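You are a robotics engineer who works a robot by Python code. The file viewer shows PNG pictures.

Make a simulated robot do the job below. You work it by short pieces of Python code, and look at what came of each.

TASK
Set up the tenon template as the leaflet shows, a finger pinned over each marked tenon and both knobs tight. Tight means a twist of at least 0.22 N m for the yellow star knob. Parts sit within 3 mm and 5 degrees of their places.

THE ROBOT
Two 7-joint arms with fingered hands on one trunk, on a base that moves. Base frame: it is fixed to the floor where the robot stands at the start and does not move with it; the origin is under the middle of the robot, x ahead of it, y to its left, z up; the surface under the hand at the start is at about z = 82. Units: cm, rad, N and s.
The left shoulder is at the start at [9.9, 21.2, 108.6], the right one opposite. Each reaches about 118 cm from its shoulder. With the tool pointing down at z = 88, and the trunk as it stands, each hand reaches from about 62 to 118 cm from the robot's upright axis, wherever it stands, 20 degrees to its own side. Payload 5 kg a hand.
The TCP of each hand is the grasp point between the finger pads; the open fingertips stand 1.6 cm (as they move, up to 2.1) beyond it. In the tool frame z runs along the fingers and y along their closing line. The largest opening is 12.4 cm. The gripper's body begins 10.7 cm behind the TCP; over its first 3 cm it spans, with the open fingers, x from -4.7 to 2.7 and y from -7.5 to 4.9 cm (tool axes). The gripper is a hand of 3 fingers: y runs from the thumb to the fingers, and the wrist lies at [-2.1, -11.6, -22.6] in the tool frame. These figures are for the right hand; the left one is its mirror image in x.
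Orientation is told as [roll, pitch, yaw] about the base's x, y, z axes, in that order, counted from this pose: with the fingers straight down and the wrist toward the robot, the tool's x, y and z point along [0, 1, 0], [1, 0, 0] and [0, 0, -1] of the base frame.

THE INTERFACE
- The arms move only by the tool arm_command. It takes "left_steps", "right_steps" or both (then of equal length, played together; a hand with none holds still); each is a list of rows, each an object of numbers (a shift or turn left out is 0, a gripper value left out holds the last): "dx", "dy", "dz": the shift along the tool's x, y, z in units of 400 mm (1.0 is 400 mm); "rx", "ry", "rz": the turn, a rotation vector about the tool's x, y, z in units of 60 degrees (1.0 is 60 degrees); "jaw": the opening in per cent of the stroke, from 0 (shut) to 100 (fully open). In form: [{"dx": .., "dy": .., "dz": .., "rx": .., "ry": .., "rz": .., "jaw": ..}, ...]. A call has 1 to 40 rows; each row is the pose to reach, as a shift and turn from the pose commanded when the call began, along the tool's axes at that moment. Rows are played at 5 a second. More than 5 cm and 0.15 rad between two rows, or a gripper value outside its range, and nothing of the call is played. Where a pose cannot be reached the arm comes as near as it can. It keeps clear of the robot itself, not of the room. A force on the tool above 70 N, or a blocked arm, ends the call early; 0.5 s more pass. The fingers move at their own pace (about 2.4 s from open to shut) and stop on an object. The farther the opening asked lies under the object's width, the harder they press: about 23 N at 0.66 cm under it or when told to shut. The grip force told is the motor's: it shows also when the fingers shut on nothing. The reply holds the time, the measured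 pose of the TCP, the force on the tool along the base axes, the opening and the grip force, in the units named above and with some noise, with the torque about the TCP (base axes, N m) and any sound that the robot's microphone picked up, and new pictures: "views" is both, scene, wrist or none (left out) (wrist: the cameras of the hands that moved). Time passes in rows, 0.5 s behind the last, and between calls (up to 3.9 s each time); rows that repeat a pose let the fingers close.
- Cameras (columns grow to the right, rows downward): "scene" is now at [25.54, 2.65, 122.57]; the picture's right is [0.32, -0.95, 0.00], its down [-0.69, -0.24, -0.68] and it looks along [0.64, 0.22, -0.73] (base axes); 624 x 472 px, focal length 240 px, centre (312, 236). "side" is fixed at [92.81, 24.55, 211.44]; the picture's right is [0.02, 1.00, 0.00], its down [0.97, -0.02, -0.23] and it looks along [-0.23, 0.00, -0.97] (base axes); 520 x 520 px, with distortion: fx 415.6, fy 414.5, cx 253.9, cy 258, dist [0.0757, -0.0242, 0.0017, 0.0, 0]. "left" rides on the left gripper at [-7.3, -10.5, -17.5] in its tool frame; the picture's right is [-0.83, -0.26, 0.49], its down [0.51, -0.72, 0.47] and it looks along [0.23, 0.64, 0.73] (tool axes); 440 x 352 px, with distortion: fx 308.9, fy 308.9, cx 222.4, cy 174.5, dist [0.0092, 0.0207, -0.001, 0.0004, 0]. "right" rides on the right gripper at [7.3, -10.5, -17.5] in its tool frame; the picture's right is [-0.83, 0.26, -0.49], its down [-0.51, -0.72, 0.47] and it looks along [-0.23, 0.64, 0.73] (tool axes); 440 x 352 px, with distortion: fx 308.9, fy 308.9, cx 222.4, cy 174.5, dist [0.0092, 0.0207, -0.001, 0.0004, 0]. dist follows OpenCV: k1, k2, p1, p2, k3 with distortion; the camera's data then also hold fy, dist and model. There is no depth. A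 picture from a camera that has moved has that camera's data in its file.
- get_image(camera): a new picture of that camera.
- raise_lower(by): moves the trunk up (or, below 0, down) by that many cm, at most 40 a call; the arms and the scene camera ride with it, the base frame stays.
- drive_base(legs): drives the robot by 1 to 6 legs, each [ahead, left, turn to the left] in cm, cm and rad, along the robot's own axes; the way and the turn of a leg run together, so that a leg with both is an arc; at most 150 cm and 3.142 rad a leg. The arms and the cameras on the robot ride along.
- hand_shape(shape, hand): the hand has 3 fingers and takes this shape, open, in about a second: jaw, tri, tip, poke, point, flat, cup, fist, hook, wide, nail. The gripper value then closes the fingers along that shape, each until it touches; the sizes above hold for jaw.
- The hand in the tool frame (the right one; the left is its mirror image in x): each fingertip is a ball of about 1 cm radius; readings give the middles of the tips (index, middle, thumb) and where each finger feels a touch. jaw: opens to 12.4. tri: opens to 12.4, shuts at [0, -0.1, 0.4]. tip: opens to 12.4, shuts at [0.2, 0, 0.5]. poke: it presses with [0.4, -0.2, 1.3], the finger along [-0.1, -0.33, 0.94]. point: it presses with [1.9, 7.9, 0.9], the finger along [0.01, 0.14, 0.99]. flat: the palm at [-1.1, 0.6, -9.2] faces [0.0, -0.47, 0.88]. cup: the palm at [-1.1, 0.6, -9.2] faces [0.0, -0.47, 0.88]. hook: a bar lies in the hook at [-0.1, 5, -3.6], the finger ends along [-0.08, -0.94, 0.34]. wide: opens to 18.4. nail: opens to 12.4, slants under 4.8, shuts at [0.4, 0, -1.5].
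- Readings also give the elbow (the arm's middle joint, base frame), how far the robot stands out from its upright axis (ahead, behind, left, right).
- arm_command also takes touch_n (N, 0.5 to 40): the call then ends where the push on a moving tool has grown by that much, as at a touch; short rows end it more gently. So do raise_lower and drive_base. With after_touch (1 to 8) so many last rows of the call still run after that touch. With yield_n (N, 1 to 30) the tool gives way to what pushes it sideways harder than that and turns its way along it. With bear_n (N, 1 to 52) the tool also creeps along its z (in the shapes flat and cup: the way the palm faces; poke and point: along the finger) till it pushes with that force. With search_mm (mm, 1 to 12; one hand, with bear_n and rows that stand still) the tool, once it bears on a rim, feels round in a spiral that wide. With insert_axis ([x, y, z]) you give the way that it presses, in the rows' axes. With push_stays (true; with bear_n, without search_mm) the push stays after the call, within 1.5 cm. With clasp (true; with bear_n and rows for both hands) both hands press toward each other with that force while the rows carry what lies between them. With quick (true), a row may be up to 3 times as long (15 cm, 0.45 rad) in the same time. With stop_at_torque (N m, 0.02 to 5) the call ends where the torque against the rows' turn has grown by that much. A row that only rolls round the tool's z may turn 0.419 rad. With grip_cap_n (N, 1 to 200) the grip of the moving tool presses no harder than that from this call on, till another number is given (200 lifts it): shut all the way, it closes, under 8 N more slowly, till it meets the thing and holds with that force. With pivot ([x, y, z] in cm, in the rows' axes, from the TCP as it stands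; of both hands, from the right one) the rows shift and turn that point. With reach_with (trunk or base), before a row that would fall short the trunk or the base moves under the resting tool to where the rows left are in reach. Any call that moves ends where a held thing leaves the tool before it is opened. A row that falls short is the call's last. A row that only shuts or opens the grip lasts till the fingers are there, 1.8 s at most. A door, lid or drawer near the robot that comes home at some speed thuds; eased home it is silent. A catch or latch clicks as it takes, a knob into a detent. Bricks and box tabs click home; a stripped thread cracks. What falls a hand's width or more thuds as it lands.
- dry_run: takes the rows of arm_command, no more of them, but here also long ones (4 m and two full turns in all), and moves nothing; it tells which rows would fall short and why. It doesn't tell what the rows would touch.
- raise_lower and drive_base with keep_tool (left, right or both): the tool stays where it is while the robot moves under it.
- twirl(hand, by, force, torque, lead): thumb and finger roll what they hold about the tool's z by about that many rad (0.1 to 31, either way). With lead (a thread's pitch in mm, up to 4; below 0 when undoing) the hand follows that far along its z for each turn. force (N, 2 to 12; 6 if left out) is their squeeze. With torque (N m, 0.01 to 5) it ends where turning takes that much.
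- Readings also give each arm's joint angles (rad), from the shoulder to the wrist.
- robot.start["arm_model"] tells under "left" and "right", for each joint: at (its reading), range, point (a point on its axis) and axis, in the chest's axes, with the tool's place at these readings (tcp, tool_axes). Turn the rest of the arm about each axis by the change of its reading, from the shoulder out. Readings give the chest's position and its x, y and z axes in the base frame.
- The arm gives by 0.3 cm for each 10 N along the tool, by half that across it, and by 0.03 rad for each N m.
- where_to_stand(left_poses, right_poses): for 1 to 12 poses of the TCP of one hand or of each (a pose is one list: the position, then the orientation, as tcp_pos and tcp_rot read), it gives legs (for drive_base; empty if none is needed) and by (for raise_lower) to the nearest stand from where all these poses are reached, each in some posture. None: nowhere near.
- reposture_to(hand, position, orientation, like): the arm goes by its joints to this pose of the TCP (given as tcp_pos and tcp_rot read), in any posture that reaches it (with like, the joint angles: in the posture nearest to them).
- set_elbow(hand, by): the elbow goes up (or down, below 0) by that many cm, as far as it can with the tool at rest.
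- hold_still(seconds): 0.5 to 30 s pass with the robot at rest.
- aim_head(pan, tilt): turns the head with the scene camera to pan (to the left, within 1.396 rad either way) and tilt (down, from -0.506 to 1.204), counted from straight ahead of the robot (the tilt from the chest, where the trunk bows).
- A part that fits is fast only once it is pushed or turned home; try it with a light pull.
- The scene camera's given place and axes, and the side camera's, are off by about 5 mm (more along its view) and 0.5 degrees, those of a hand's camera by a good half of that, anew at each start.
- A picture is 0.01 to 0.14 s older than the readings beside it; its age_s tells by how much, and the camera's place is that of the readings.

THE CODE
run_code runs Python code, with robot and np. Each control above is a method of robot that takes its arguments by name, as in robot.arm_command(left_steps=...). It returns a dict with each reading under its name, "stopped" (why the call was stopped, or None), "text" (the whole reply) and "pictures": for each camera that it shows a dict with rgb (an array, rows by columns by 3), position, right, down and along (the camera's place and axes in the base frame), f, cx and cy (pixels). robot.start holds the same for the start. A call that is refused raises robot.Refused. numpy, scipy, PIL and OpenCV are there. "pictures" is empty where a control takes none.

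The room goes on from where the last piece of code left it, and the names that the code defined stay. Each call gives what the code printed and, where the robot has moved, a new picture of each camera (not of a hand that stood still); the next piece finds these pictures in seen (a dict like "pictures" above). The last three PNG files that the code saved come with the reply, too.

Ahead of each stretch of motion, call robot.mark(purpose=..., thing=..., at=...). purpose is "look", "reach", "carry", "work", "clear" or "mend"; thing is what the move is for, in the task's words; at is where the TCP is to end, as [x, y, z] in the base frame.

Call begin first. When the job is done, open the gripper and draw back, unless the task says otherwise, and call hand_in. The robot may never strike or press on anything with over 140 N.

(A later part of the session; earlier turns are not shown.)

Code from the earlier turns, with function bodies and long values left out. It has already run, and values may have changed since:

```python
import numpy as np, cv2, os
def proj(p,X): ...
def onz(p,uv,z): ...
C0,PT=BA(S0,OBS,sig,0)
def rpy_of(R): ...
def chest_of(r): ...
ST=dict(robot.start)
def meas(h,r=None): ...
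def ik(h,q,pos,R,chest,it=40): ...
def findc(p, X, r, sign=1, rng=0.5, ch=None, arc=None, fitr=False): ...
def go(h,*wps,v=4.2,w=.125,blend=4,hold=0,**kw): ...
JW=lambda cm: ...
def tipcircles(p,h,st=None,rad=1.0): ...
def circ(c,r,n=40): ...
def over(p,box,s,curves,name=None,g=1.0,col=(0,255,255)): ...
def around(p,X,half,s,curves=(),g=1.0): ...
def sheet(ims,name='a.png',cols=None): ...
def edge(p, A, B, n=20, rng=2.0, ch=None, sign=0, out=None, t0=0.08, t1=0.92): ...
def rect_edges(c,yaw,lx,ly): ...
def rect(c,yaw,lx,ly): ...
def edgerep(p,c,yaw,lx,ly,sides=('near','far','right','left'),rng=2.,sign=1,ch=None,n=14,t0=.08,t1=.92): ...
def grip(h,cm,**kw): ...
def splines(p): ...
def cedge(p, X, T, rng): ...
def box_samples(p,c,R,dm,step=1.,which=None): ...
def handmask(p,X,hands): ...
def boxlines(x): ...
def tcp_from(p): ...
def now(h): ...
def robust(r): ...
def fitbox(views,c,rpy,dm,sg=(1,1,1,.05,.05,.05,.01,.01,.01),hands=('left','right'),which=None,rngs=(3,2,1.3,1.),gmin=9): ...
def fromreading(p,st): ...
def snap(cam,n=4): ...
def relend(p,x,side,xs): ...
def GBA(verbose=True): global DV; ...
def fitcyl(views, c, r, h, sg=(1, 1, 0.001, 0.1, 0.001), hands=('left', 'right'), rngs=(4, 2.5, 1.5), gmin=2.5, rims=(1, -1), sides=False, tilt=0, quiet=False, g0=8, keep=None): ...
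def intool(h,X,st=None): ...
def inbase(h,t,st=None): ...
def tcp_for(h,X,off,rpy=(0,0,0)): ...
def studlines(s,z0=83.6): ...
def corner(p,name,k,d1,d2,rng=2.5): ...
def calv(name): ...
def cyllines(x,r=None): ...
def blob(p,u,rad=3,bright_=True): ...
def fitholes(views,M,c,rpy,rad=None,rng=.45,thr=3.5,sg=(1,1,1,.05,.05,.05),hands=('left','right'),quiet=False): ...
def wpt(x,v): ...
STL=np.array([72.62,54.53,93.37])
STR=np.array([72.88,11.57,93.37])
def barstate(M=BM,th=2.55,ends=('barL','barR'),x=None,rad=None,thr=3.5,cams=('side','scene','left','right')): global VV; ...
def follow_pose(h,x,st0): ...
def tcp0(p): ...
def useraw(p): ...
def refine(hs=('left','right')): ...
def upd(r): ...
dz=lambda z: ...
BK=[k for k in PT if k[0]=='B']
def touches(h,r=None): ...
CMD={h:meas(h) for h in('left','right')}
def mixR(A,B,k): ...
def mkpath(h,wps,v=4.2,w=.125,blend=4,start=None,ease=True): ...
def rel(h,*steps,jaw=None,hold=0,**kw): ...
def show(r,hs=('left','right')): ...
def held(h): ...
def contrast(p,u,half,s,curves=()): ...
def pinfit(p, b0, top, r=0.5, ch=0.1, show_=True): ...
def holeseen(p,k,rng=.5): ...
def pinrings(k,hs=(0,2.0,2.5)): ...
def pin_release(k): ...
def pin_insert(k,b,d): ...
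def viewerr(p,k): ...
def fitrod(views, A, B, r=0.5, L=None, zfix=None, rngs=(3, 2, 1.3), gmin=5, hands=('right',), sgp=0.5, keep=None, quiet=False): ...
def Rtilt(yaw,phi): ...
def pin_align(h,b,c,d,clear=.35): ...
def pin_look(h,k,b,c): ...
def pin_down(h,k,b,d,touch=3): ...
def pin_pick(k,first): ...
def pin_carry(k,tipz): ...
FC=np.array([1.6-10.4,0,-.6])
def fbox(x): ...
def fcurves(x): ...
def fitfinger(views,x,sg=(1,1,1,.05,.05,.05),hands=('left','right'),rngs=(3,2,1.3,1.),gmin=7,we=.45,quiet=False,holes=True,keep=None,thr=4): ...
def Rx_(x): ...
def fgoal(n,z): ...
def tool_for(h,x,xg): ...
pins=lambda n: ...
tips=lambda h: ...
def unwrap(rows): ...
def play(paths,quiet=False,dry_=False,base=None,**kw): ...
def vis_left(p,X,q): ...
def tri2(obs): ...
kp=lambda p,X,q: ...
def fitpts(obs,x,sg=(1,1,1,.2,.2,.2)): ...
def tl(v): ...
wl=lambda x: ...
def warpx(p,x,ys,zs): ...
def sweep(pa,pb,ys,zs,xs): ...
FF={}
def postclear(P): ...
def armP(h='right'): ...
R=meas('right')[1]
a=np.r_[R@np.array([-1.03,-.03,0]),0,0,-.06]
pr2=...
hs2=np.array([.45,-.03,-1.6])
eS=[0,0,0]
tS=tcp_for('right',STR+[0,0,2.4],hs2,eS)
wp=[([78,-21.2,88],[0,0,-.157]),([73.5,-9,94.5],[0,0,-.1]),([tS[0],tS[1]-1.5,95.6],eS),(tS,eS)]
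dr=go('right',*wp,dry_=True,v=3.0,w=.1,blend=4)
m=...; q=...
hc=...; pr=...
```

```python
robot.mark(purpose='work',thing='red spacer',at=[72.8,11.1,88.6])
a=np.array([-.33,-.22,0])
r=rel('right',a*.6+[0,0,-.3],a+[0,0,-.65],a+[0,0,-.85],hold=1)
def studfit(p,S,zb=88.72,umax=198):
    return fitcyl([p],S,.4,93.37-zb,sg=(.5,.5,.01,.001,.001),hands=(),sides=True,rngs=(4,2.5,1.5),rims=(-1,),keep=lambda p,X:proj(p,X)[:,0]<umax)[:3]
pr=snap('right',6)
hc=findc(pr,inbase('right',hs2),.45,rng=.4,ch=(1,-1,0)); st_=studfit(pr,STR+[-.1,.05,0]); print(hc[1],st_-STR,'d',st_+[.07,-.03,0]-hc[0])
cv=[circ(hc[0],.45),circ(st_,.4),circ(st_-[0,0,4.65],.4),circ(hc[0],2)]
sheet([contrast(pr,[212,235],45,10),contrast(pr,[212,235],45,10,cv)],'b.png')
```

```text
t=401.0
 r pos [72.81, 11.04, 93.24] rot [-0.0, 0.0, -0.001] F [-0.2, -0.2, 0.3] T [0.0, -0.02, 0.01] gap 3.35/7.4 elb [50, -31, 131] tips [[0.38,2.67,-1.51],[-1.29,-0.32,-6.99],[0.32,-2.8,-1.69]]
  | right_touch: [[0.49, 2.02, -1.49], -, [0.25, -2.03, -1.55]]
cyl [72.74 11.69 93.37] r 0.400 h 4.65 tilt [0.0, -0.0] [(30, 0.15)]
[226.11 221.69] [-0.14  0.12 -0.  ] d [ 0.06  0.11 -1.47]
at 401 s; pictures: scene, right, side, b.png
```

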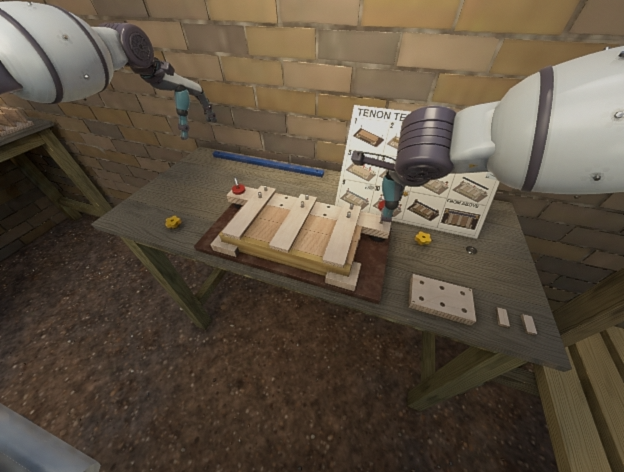

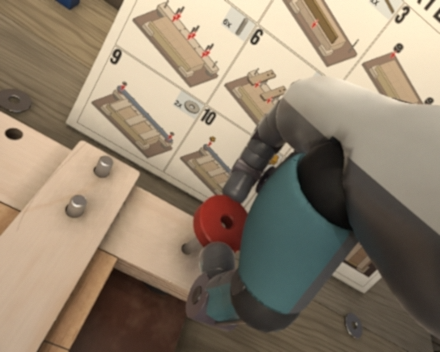

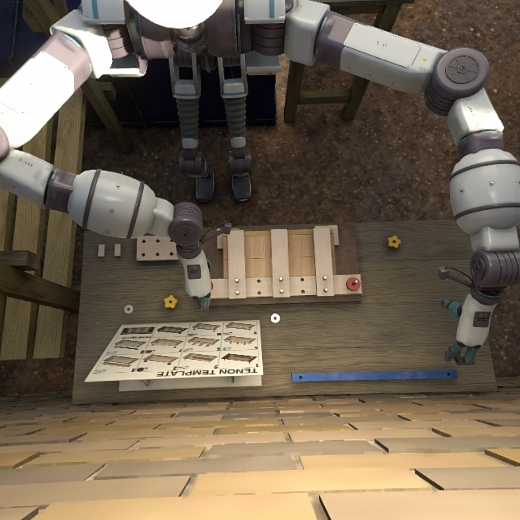

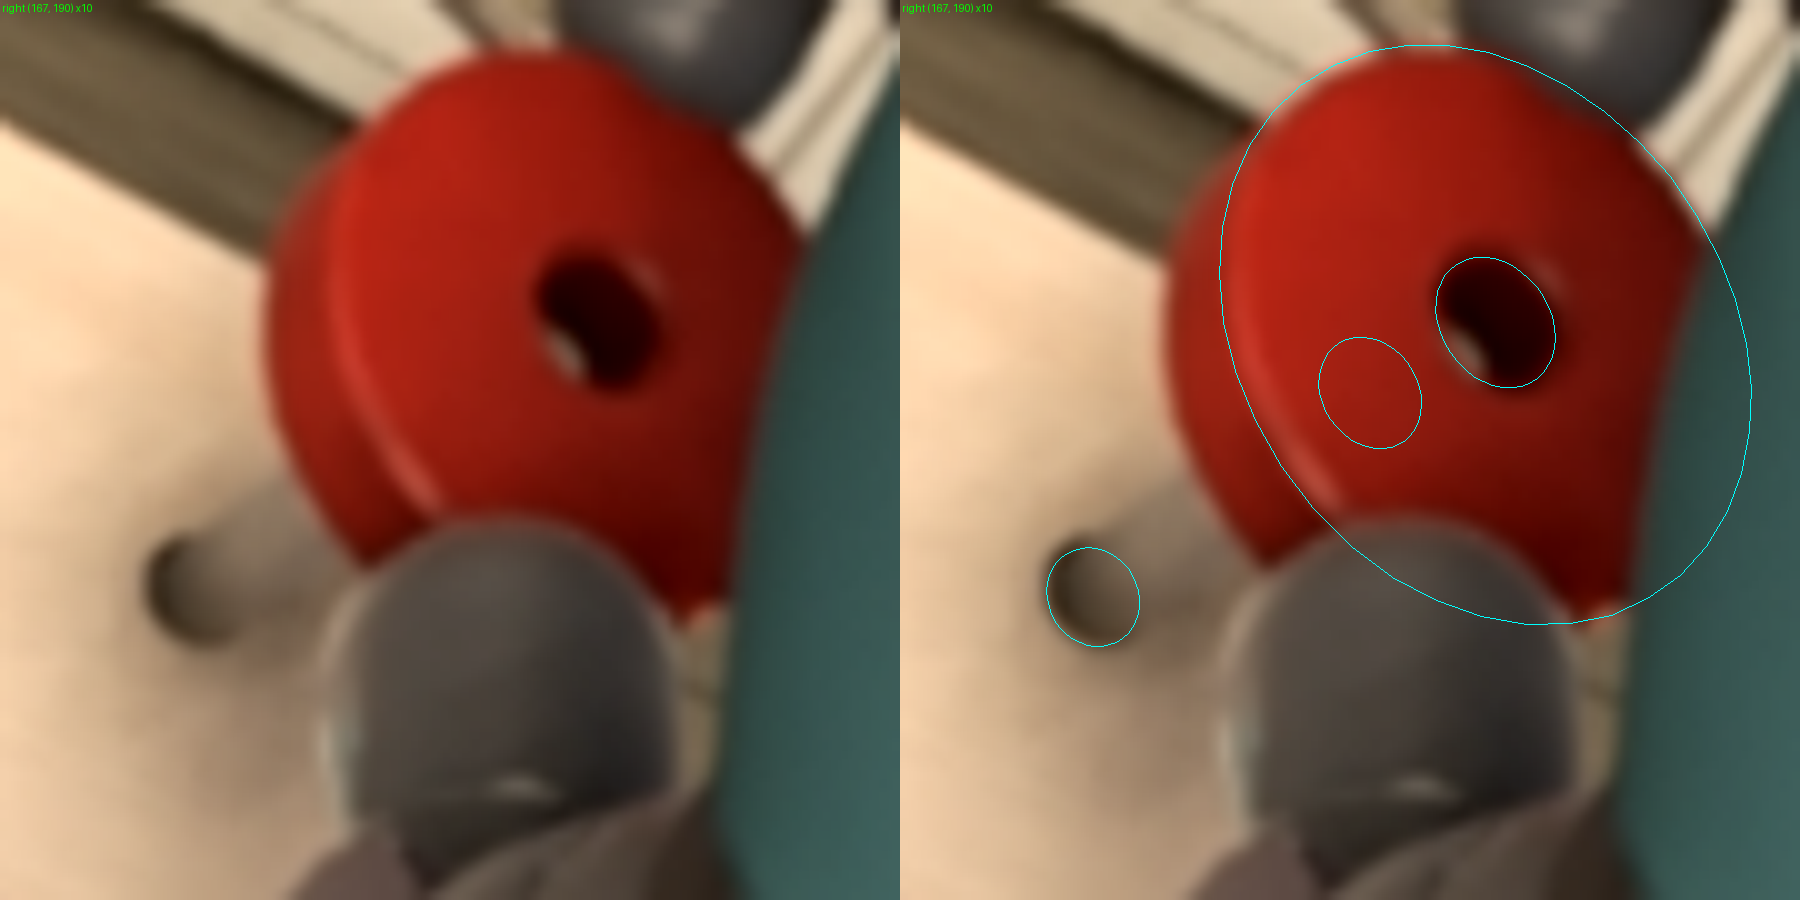

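```python
a=np.array([.01,.06,0])
r=rel('right',*[a+[0,0,-z] for z in (.15,.3,.5,.75,1.05,1.4,1.8)],touch_n=3)
pr=snap('right',4)
sheet([contrast(pr,[212,235],45,10)],'b.png')
```

```text
t=402.8
 r pos [72.81, 11.2, 91.47] rot [-0.0, 0.0, -0.003] F [0.2, 0.0, -0.3] T [-0.01, 0.02, 0.02] gap 3.39/6.5 elb [50, -31, 130] tips [[0.38,2.67,-1.51],[-1.29,-0.32,-6.99],[0.32,-2.8,-1.69]]
  | right_touch: [[0.52, 1.96, -1.47], -, [0.24, -2.05, -1.5]]
at 403 s; pictures: scene, right, side, b.png
```

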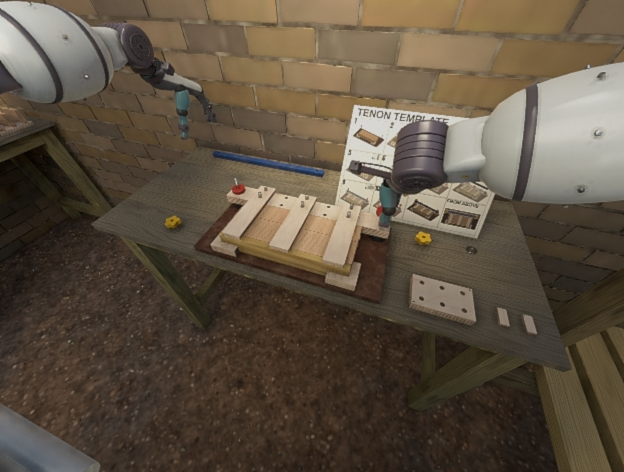

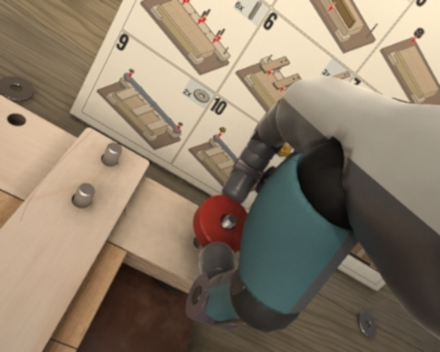

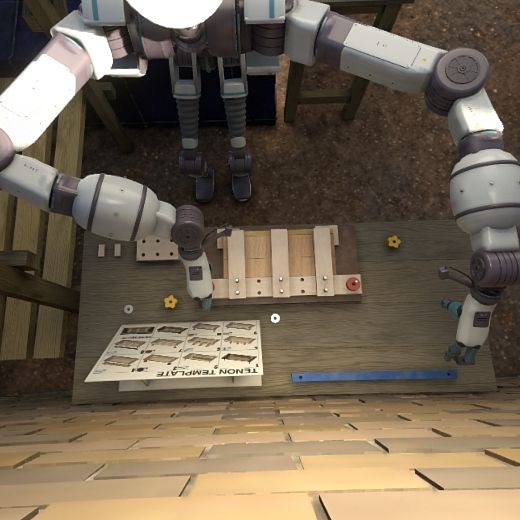

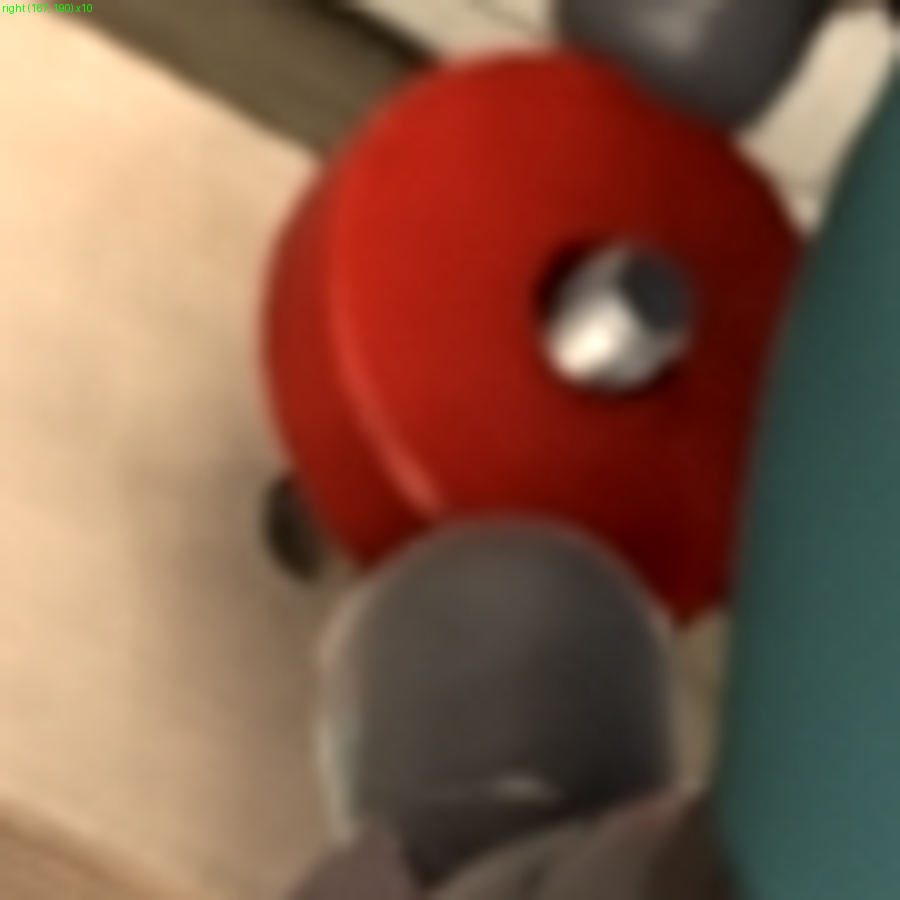

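```python
r=rel('right',*[[0,0,-z] for z in (.6,1.4,2.1,2.6,2.85,3.05,3.25,3.45)],touch_n=4)
pos,R=CMD['right']; e0=rpy_of(R)
if pos[2]<88.9:
    robot.mark(purpose='clear',thing='red spacer',at=[71.5,-2,97])
    r=play({'right':[(pos+[0,0,.1],R,JW(4.6))]},quiet=True)
    r=go('right',([pos[0],pos[1],96],e0),([71.5,-2,97],[0,0,.1]),v=3,blend=2)
ps=snap('side',8); pc=snap('scene',6); pr=snap('right',4); pl=snap('left',4)
xbl=fitbox([ps,pc,pl],[99.0,59.65,82.8],[0,0,.005],[2.4,48,1.95],sg=(1,1,.3,.001,.001,.02,.3,1,.3),hands=())
for k in('blueL','blueR'): print(k,findc(ps,PT[k],.45,fitr=True),PT[k])
print(findc(pl,PT['blueL'],.45,fitr=True))
sheet([around(pc,STL-[0,0,3],(18,18),20,[circ([*STL[:2],89.9],2)]),around(pc,STR-[0,0,3],(18,18),20,[circ([*STR[:2],89.9],2)])])
over(pl,(180,70,440,260),6,boxlines(xbl),'b.png')
```

```text
t=405.3 STOP: stopped in row 8 (right hand): the force on the tool changed by as muc
 r pos [72.81, 11.08, 88.4] rot [-0.001, -0.002, -0.001] F [-0.8, 1.6, 1.4] T [0.01, -0.01, 0.01] gap 3.35/6.9 elb [51, -31, 128] tips [[0.37,2.58,-1.52],[-1.29,-0.32,-6.99],[0.38,-2.74,-1.7]]
  | right_touch: [[0.57, 1.98, -1.48], -, [0.22, -1.95, -1.5]]
t=409.0
 r pos [71.34, -2.03, 96.89] rot [-0.002, -0.002, 0.098] F [-0.2, 0.7, -0.2] T [0.02, 0.0, 0.01] gap 4.51/0.0 elb [41, -43, 131] tips [[0.25,3.29,-1.44],[-1.3,-0.53,-5.71],[0.15,-3.4,-1.6]]
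box c [99.04 59.73 82.92] rpy [0.0001, -0.0, 0.0051] dim [ 2.3  47.91  1.66] [(87, 0.21), (64, 0.12), (51, 0.09)]
blueL (array([98.97, 81.21, 83.74]), array([448.19, 373.8 ]), np.float64(4.728062222591554), np.float64(0.38824019466965753)) [98.94 81.2  83.74]
blueR (array([99.1 , 38.18, 83.74]), array([300.18, 376.82]), np.float64(6.617125612970192), np.float64(0.4584501437170867)) [99.12 38.17 83.74]
(array([98.96, 81.24, 83.74]), array([223.63, 221.62]), np.float64(3.6545014254204604), np.float64(0.4543420461985992))
at 409 s; pictures: scene, right, side, a.png, b.png
```

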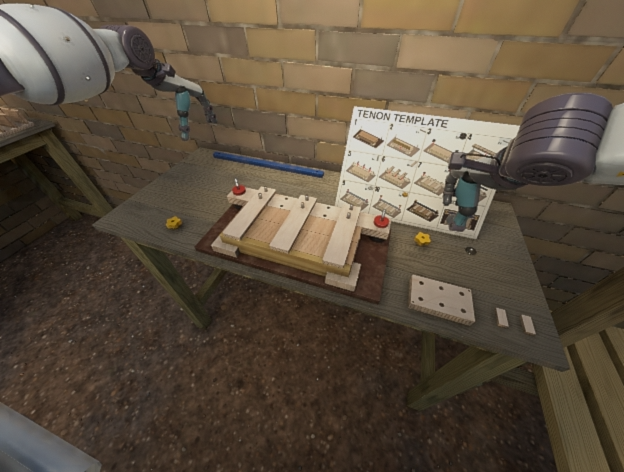

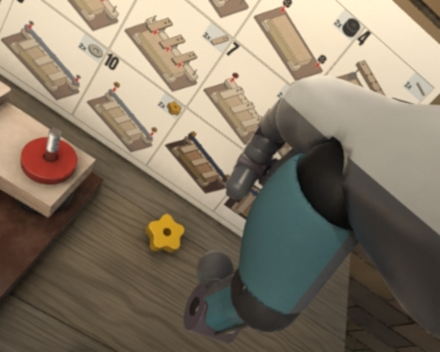

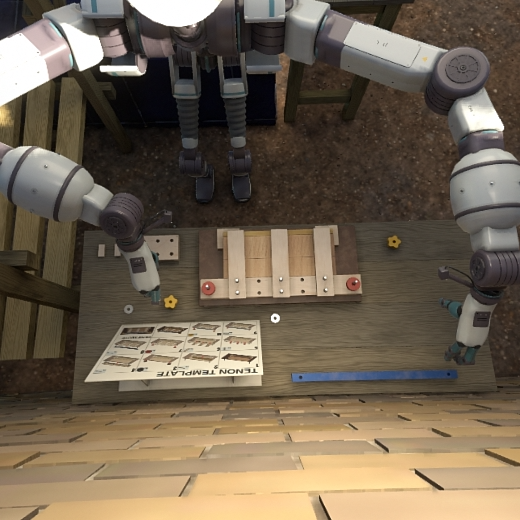

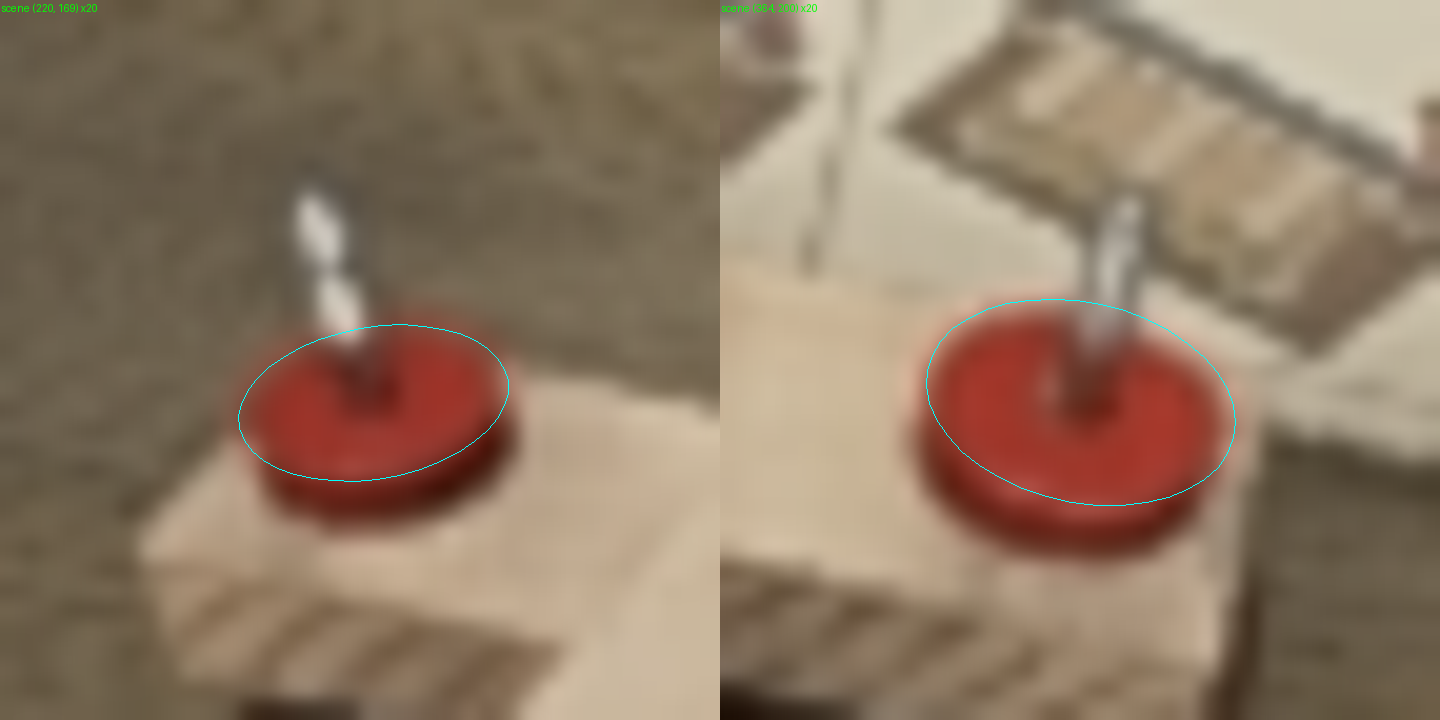

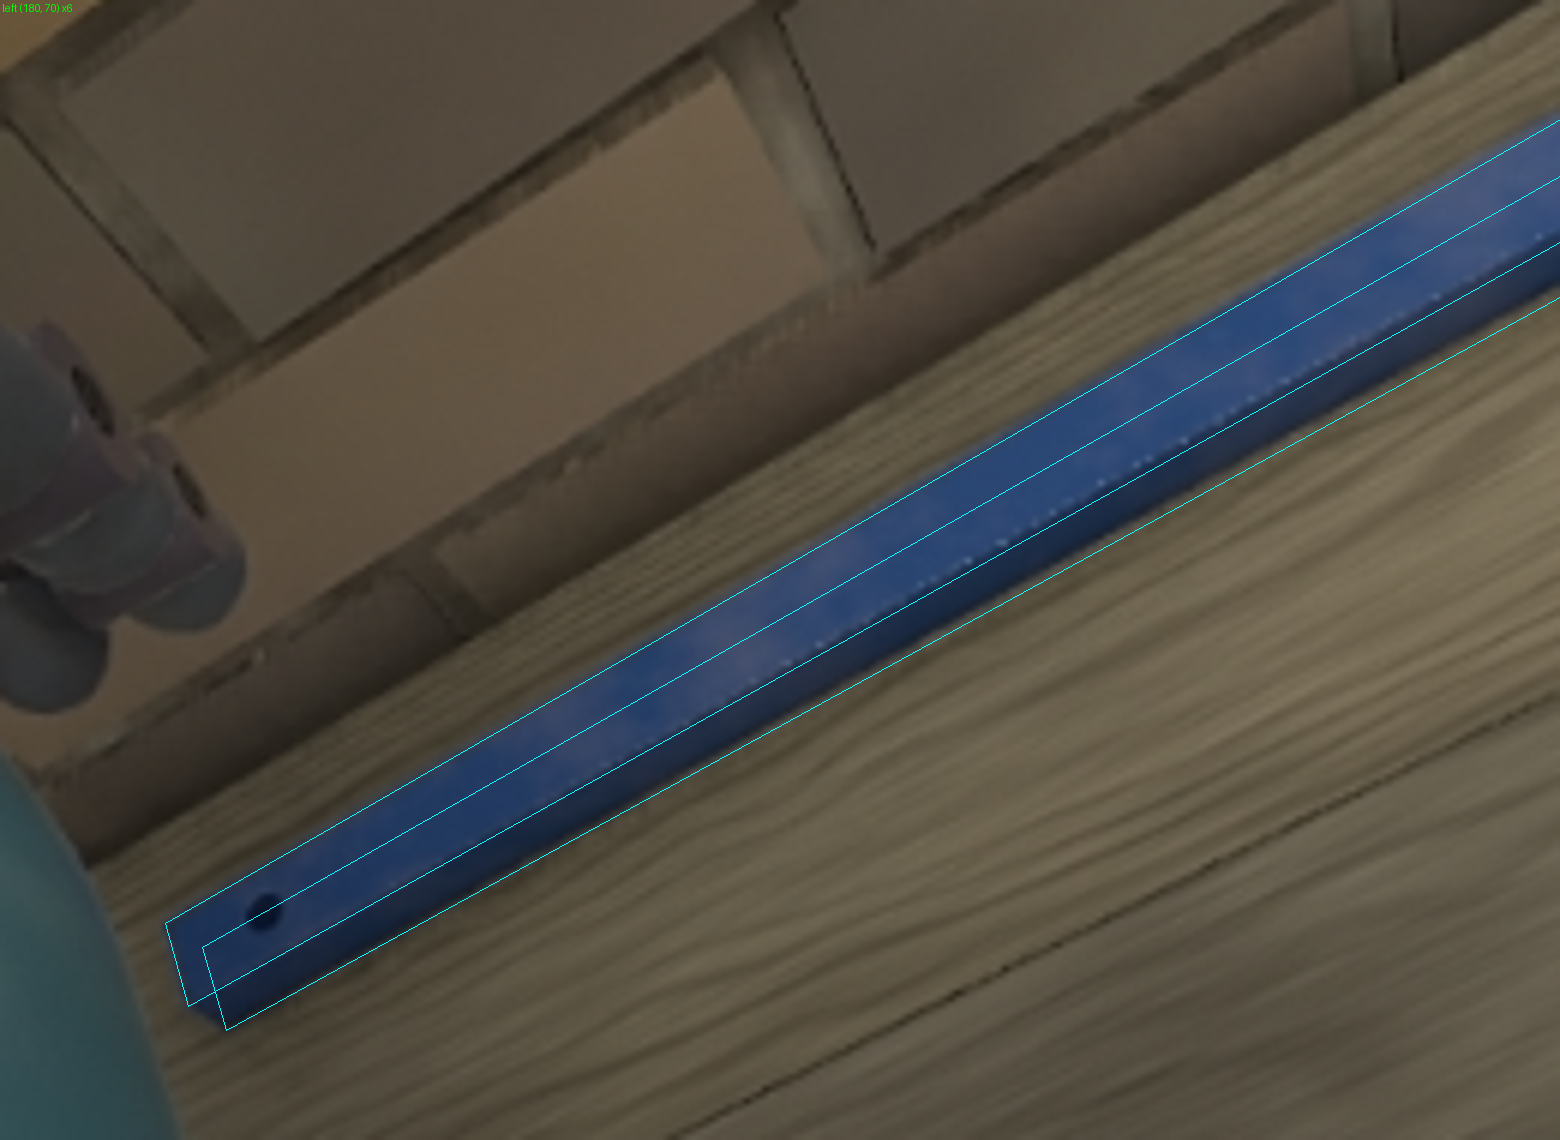

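```python
ps=snap('side',16)
def blob(p,X,z,rad=2.2):
    u=proj(p,X)[0]; g=p['f32'][...,2].astype(float); 
    for it in range(4):
        yy,xx_=np.mgrid[int(u[1])-4:int(u[1])+6,int(u[0])-4:int(u[0])+6]; v=g[yy,xx_]; w=np.maximum(v-.72*v.max(),0)*(np.hypot(xx_-u[0],yy-u[1])<rad); u=np.array([(w*xx_).sum(),(w*yy).sum()])/w.sum()
    return onz(p,u,z)
sL,sR=blob(ps,STL,93.37),blob(ps,STR,93.37); print(sL-STL,sR-STR,np.linalg.norm(sL-sR))
ey=(STL-STR)/np.linalg.norm(STL-STR); ex_=np.array([ey[1],-ey[0],0]); O=(STL+STR)/2
jig=lambda X:np.array([(X-O)@ex_,(X-O)@ey])
print('studs',jig(sL),jig(sR))
for k in BK:
    if k[-1] in '024': print(k,jig(blob(ps,PT[k]+[-.1,.05,2.62],91.33)))
    else: print(k,'hole',jig(holeseen(ps,k)[0]))
def edge_y(p,x,y0,z,rng=1.2):
    X=np.c_[x,np.full(len(x),y0),np.full(len(x),z)]; u,nr,g=cedge(p,X,np.tile([1.,0,0],(len(x),1)),rng)
    return np.array([jig(onz(p,a,z)) for a in u])
for n in(0,2,4):
    out=[]
    for s in(-2.5,2.5):
        e_=edge_y(ps,np.linspace(57.5,69,14),wpt(FF[n],FC)[1]+s,89.92); out.append(np.polyfit(e_[:,0],e_[:,1],1))
    print(n,'edges at centre',[round(np.polyval(o,-7),2) for o in out],'slope',np.round([o[0] for o in out],3))
for y0 in(16.08,49.97):
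    e_=edge_y(ps,np.linspace(57.5,69,14),y0,88.7); o=np.polyfit(e_[:,0],e_[:,1],1); print('workpiece',np.polyval(o,-7),o[0])
for y0 in(8.1,58.05):
    e_=edge_y(ps,np.linspace(55,68,14),y0,83.62); o=np.polyfit(e_[:,0],e_[:,1],1); print('base plate',np.polyval(o,-7),o[0])
```

```text
[-0.01  0.13  0.  ] [-0.04  0.06  0.  ] 43.030452106420086
studs [-0.01 21.61] [ -0.04 -21.42]
Bn0 [ -1.93 -12.84]
Bf0 [  1.63 -12.8 ]
Bn1 hole [-1.85 -6.41]
Bf1 hole [ 1.71 -6.37]
Bn2 [-1.9   0.12]
Bf2 [1.71 0.18]
Bn3 hole [-1.89  6.69]
Bf3 hole [1.72 6.67]
Bn4 [-1.83 13.1 ]
Bf4 [ 1.74 13.11]
0 edges at centre [np.float64(-15.38), np.float64(-10.42)] slope [0.   0.01]
2 edges at centre [np.float64(-2.21), np.float64(2.73)] slope [-0.01 -0.02]
4 edges at centre [np.float64(10.76), np.float64(15.72)] slope [-0.01 -0.01]
workpiece -16.959152282287437 0.014483360709163132
workpiece 17.016446422776404 -0.01853865095953021
base plate -24.94160525571544 -0.0026942264239739467
base plate 24.905203053975544 -0.029251569633103207
at 409 s; pictures: none, as the robot has not moved
```

```python
def fstate(p,xr=(60,69)):
    res={}
    for n in(0,2,4):
        out=[]
        for s in(-2.5,2.5):
            e_=edge_y(p,np.linspace(*xr,14),wpt(FF[n],FC)[1]+s,89.92); out.append(np.polyfit(e_[:,0],e_[:,1],1))
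        res[n]=(round(float(np.mean([np.polyval(o,-7) for o in out])-(n-2)*6.5),2),round(float(np.mean([o[0] for o in out])),3))
    return res
print(fstate(ps,(57.5,69)),fstate(ps,(62,69)))
eN=[0,-.006,-np.pi/2]
wp=[([70,52,99],[0,0,-1.0]),([58,39.7,95],eN),([58,39.7,92.4],eN)]
dr=go('left',*wp,dry_=True,blend=3); print(dr)
if dr.startswith('every'):
    robot.mark(purpose='mend',thing='fingers',at=[58,39.35,91.4])
    r=go('left',*wp,blend=3)
    r=rel('left',*[(0,0,-z) for z in (.35,.6,.8,1.0,1.15,1.3,1.45)],touch_n=5)
    pl=snap('left',4); ps2=snap('side',6)
    sheet([over(pl,(0,0,440,352),2,[]),over(ps2,(240,210,360,310),7,[])])
```

```text
{0: (0.1, 0.006), 2: (0.26, -0.015), 4: (0.24, -0.01)} {0: (0.1, 0.009), 2: (0.25, -0.013), 4: (0.23, -0.002)}
every row is in reach
t=412.7
 l pos [58.32, 39.81, 92.22] rot [0.002, -0.007, -1.57] F [0.5, 0.1, -0.5] T [0.04, -0.02, -0.04] gap 12.29/0.1 elb [24, 77, 121] tips [[-0.83,7.09,0.38],[1.49,7.22,0.53],[-0.06,-7.33,0.19]]
t=414.4 STOP: stopped in row 6 (left hand): the force on the tool changed by as much
 l pos [58.16, 39.81, 91.54] rot [0.003, -0.012, -1.568] F [0.7, -0.3, 2.0] T [-0.12, -0.04, 0.0] gap 12.29/0.0 elb [24, 77, 120] tips [[-0.83,7.09,0.38],[1.49,7.22,0.53],[-0.06,-7.33,0.19]]
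  | left_touch: [-, [1.03, 7.54, 1.56], -]
at 414 s; pictures: scene, left, side, a.png
```

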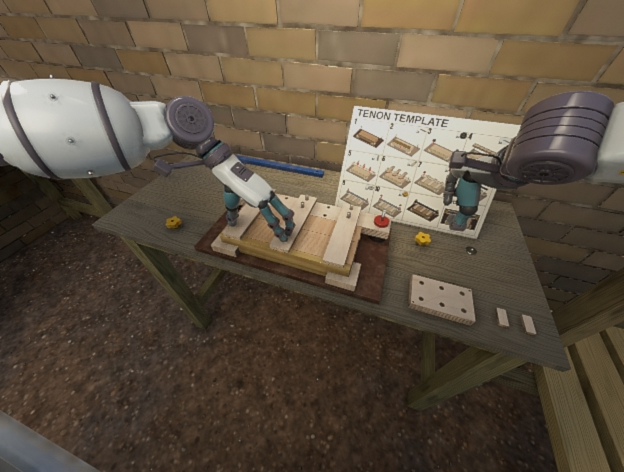

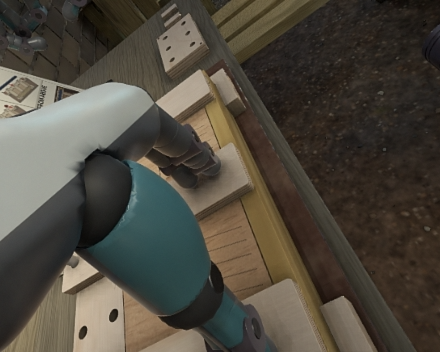

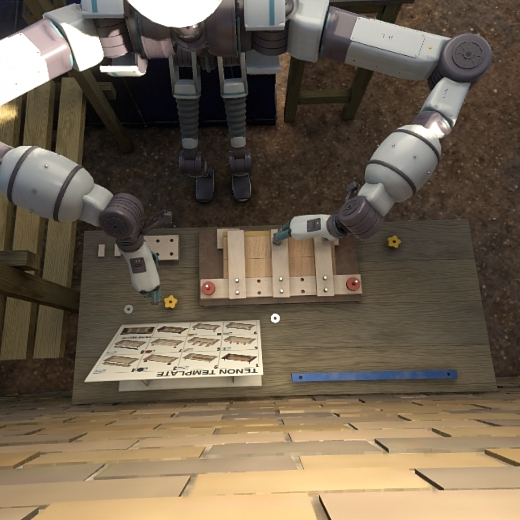

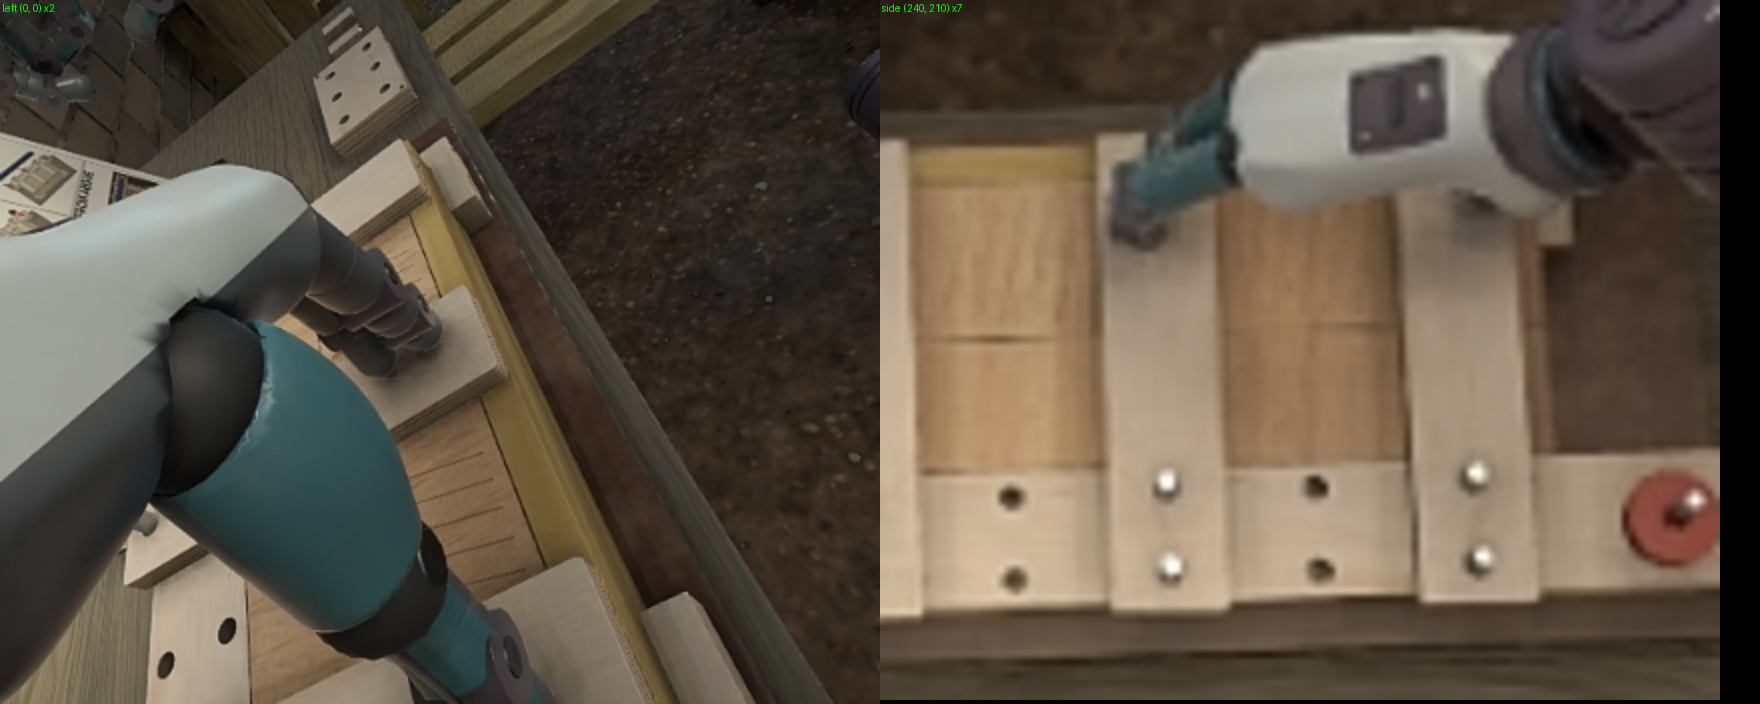

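```python
import inspect
from PIL import Image
S={c:snap(c,4) for c in('side','scene','left','right')}
for c in S: print(c,S[c]['rgb'].shape)
Image.fromarray(np.clip(S['side']['rgb'],0,255).astype(np.uint8)).resize((1300,1300),Image.LANCZOS).save('a.png')
Image.fromarray(np.clip(S['scene']['rgb'],0,255).astype(np.uint8)).resize((1560,1180),Image.LANCZOS).save('b.png')
Image.fromarray(np.clip(S['left']['rgb'],0,255).astype(np.uint8)).resize((1100,880),Image.LANCZOS).save('c.png')
print(ST['left_tcp_pos'],ST['left_tcp_rot'],ST['left_fingertips'],ST['left_contact_force'],ST.get('left_touch'))
print(fstate(S['side'],(62,69)))
```

```text
side (520, 520, 3)
scene (472, 624, 3)
left (352, 440, 3)
right (352, 440, 3)
[58.162, 39.813, 91.541] [0.0034, -0.0119, -1.568] [[-0.83, 7.09, 0.38], [1.49, 7.22, 0.53], [-0.06, -7.33, 0.19]] [0.7, -0.3, 2.0] [None, [1.03, 7.54, 1.56], None]
{0: (0.1, 0.009), 2: (0.25, -0.011), 4: (0.24, -0.004)}
at 414 s; pictures: a.png, b.png, c.png
```

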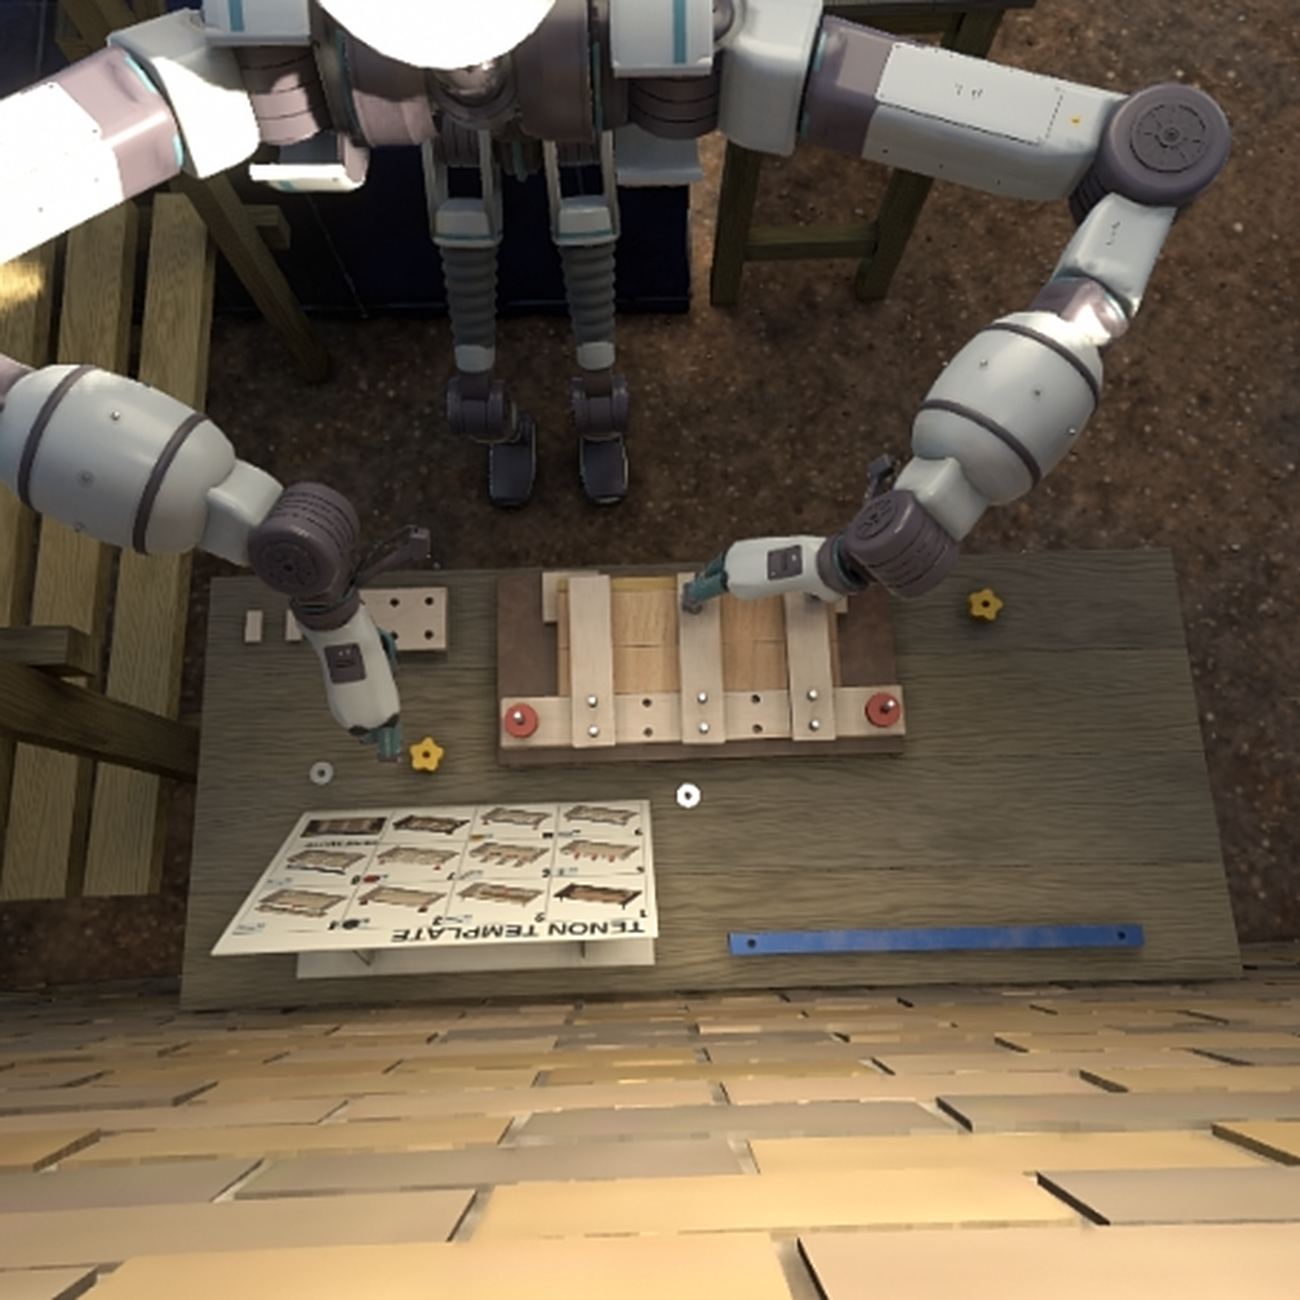

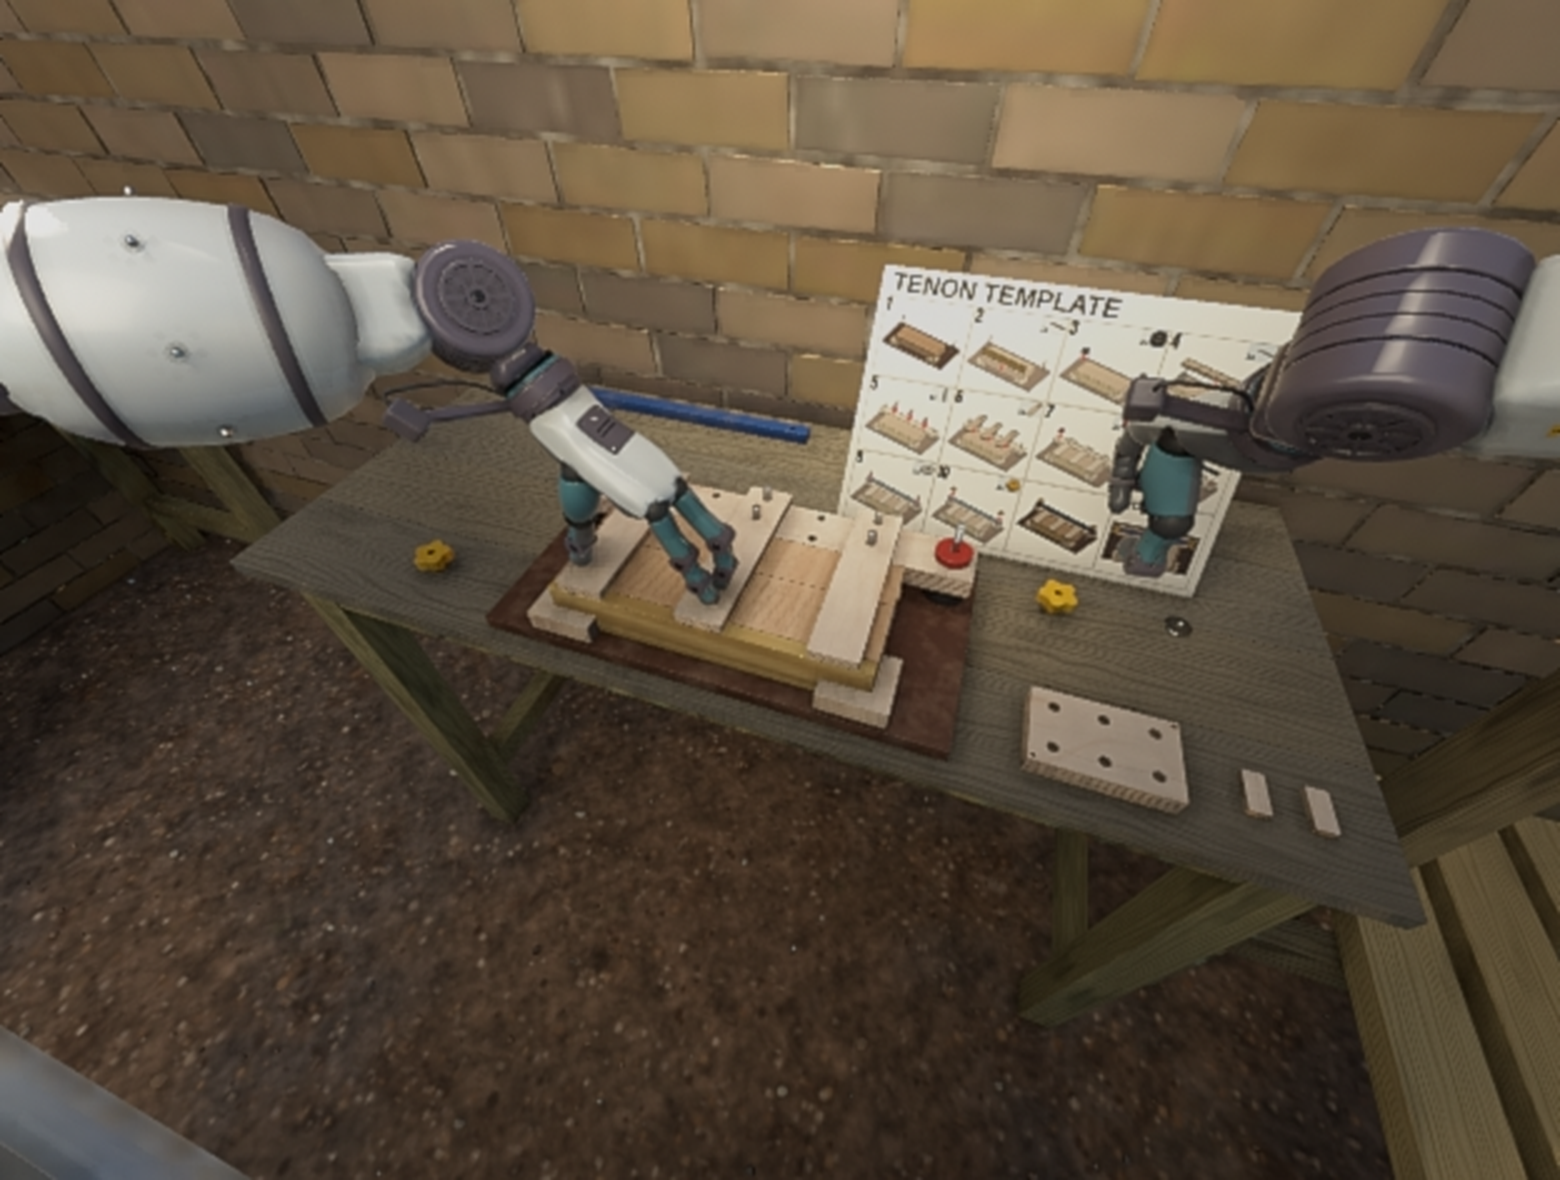

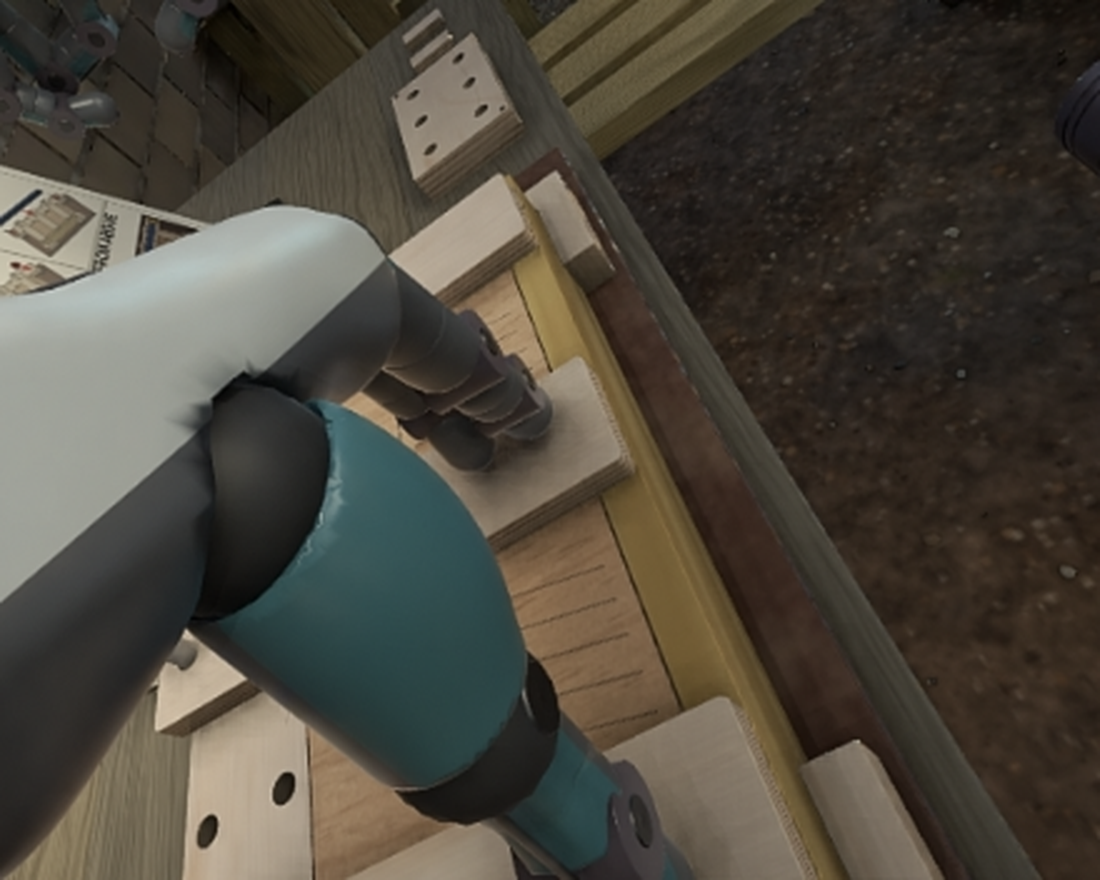

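```python
robot.mark(purpose='work',thing='fingers (centre them over the tenons)',at=[58.16,39.45,91.3])
r=rel('left',[0,0,-.12,-.014,0,0],[0,0,-.27,-.014,0,0],hold=1)
print(touches('left'))
```

```text
t=415.0
 l pos [58.06, 39.73, 91.41] rot [0.008, -0.024, -1.567] F [-0.5, 1.7, 4.9] T [-0.21, -0.06, -0.02] gap 12.29/0.0 elb [24, 77, 120] tips [[-0.83,7.09,0.38],[1.49,7.22,0.53],[-0.06,-7.33,0.19]]
  | left_touch: [-, [1.05, 7.42, 1.53], [0.04, -7.27, 1.18]]
[None, array([1.05, 7.42, 1.53]), array([ 0.04, -7.27,  1.18])]
at 415 s; pictures: scene, side
```

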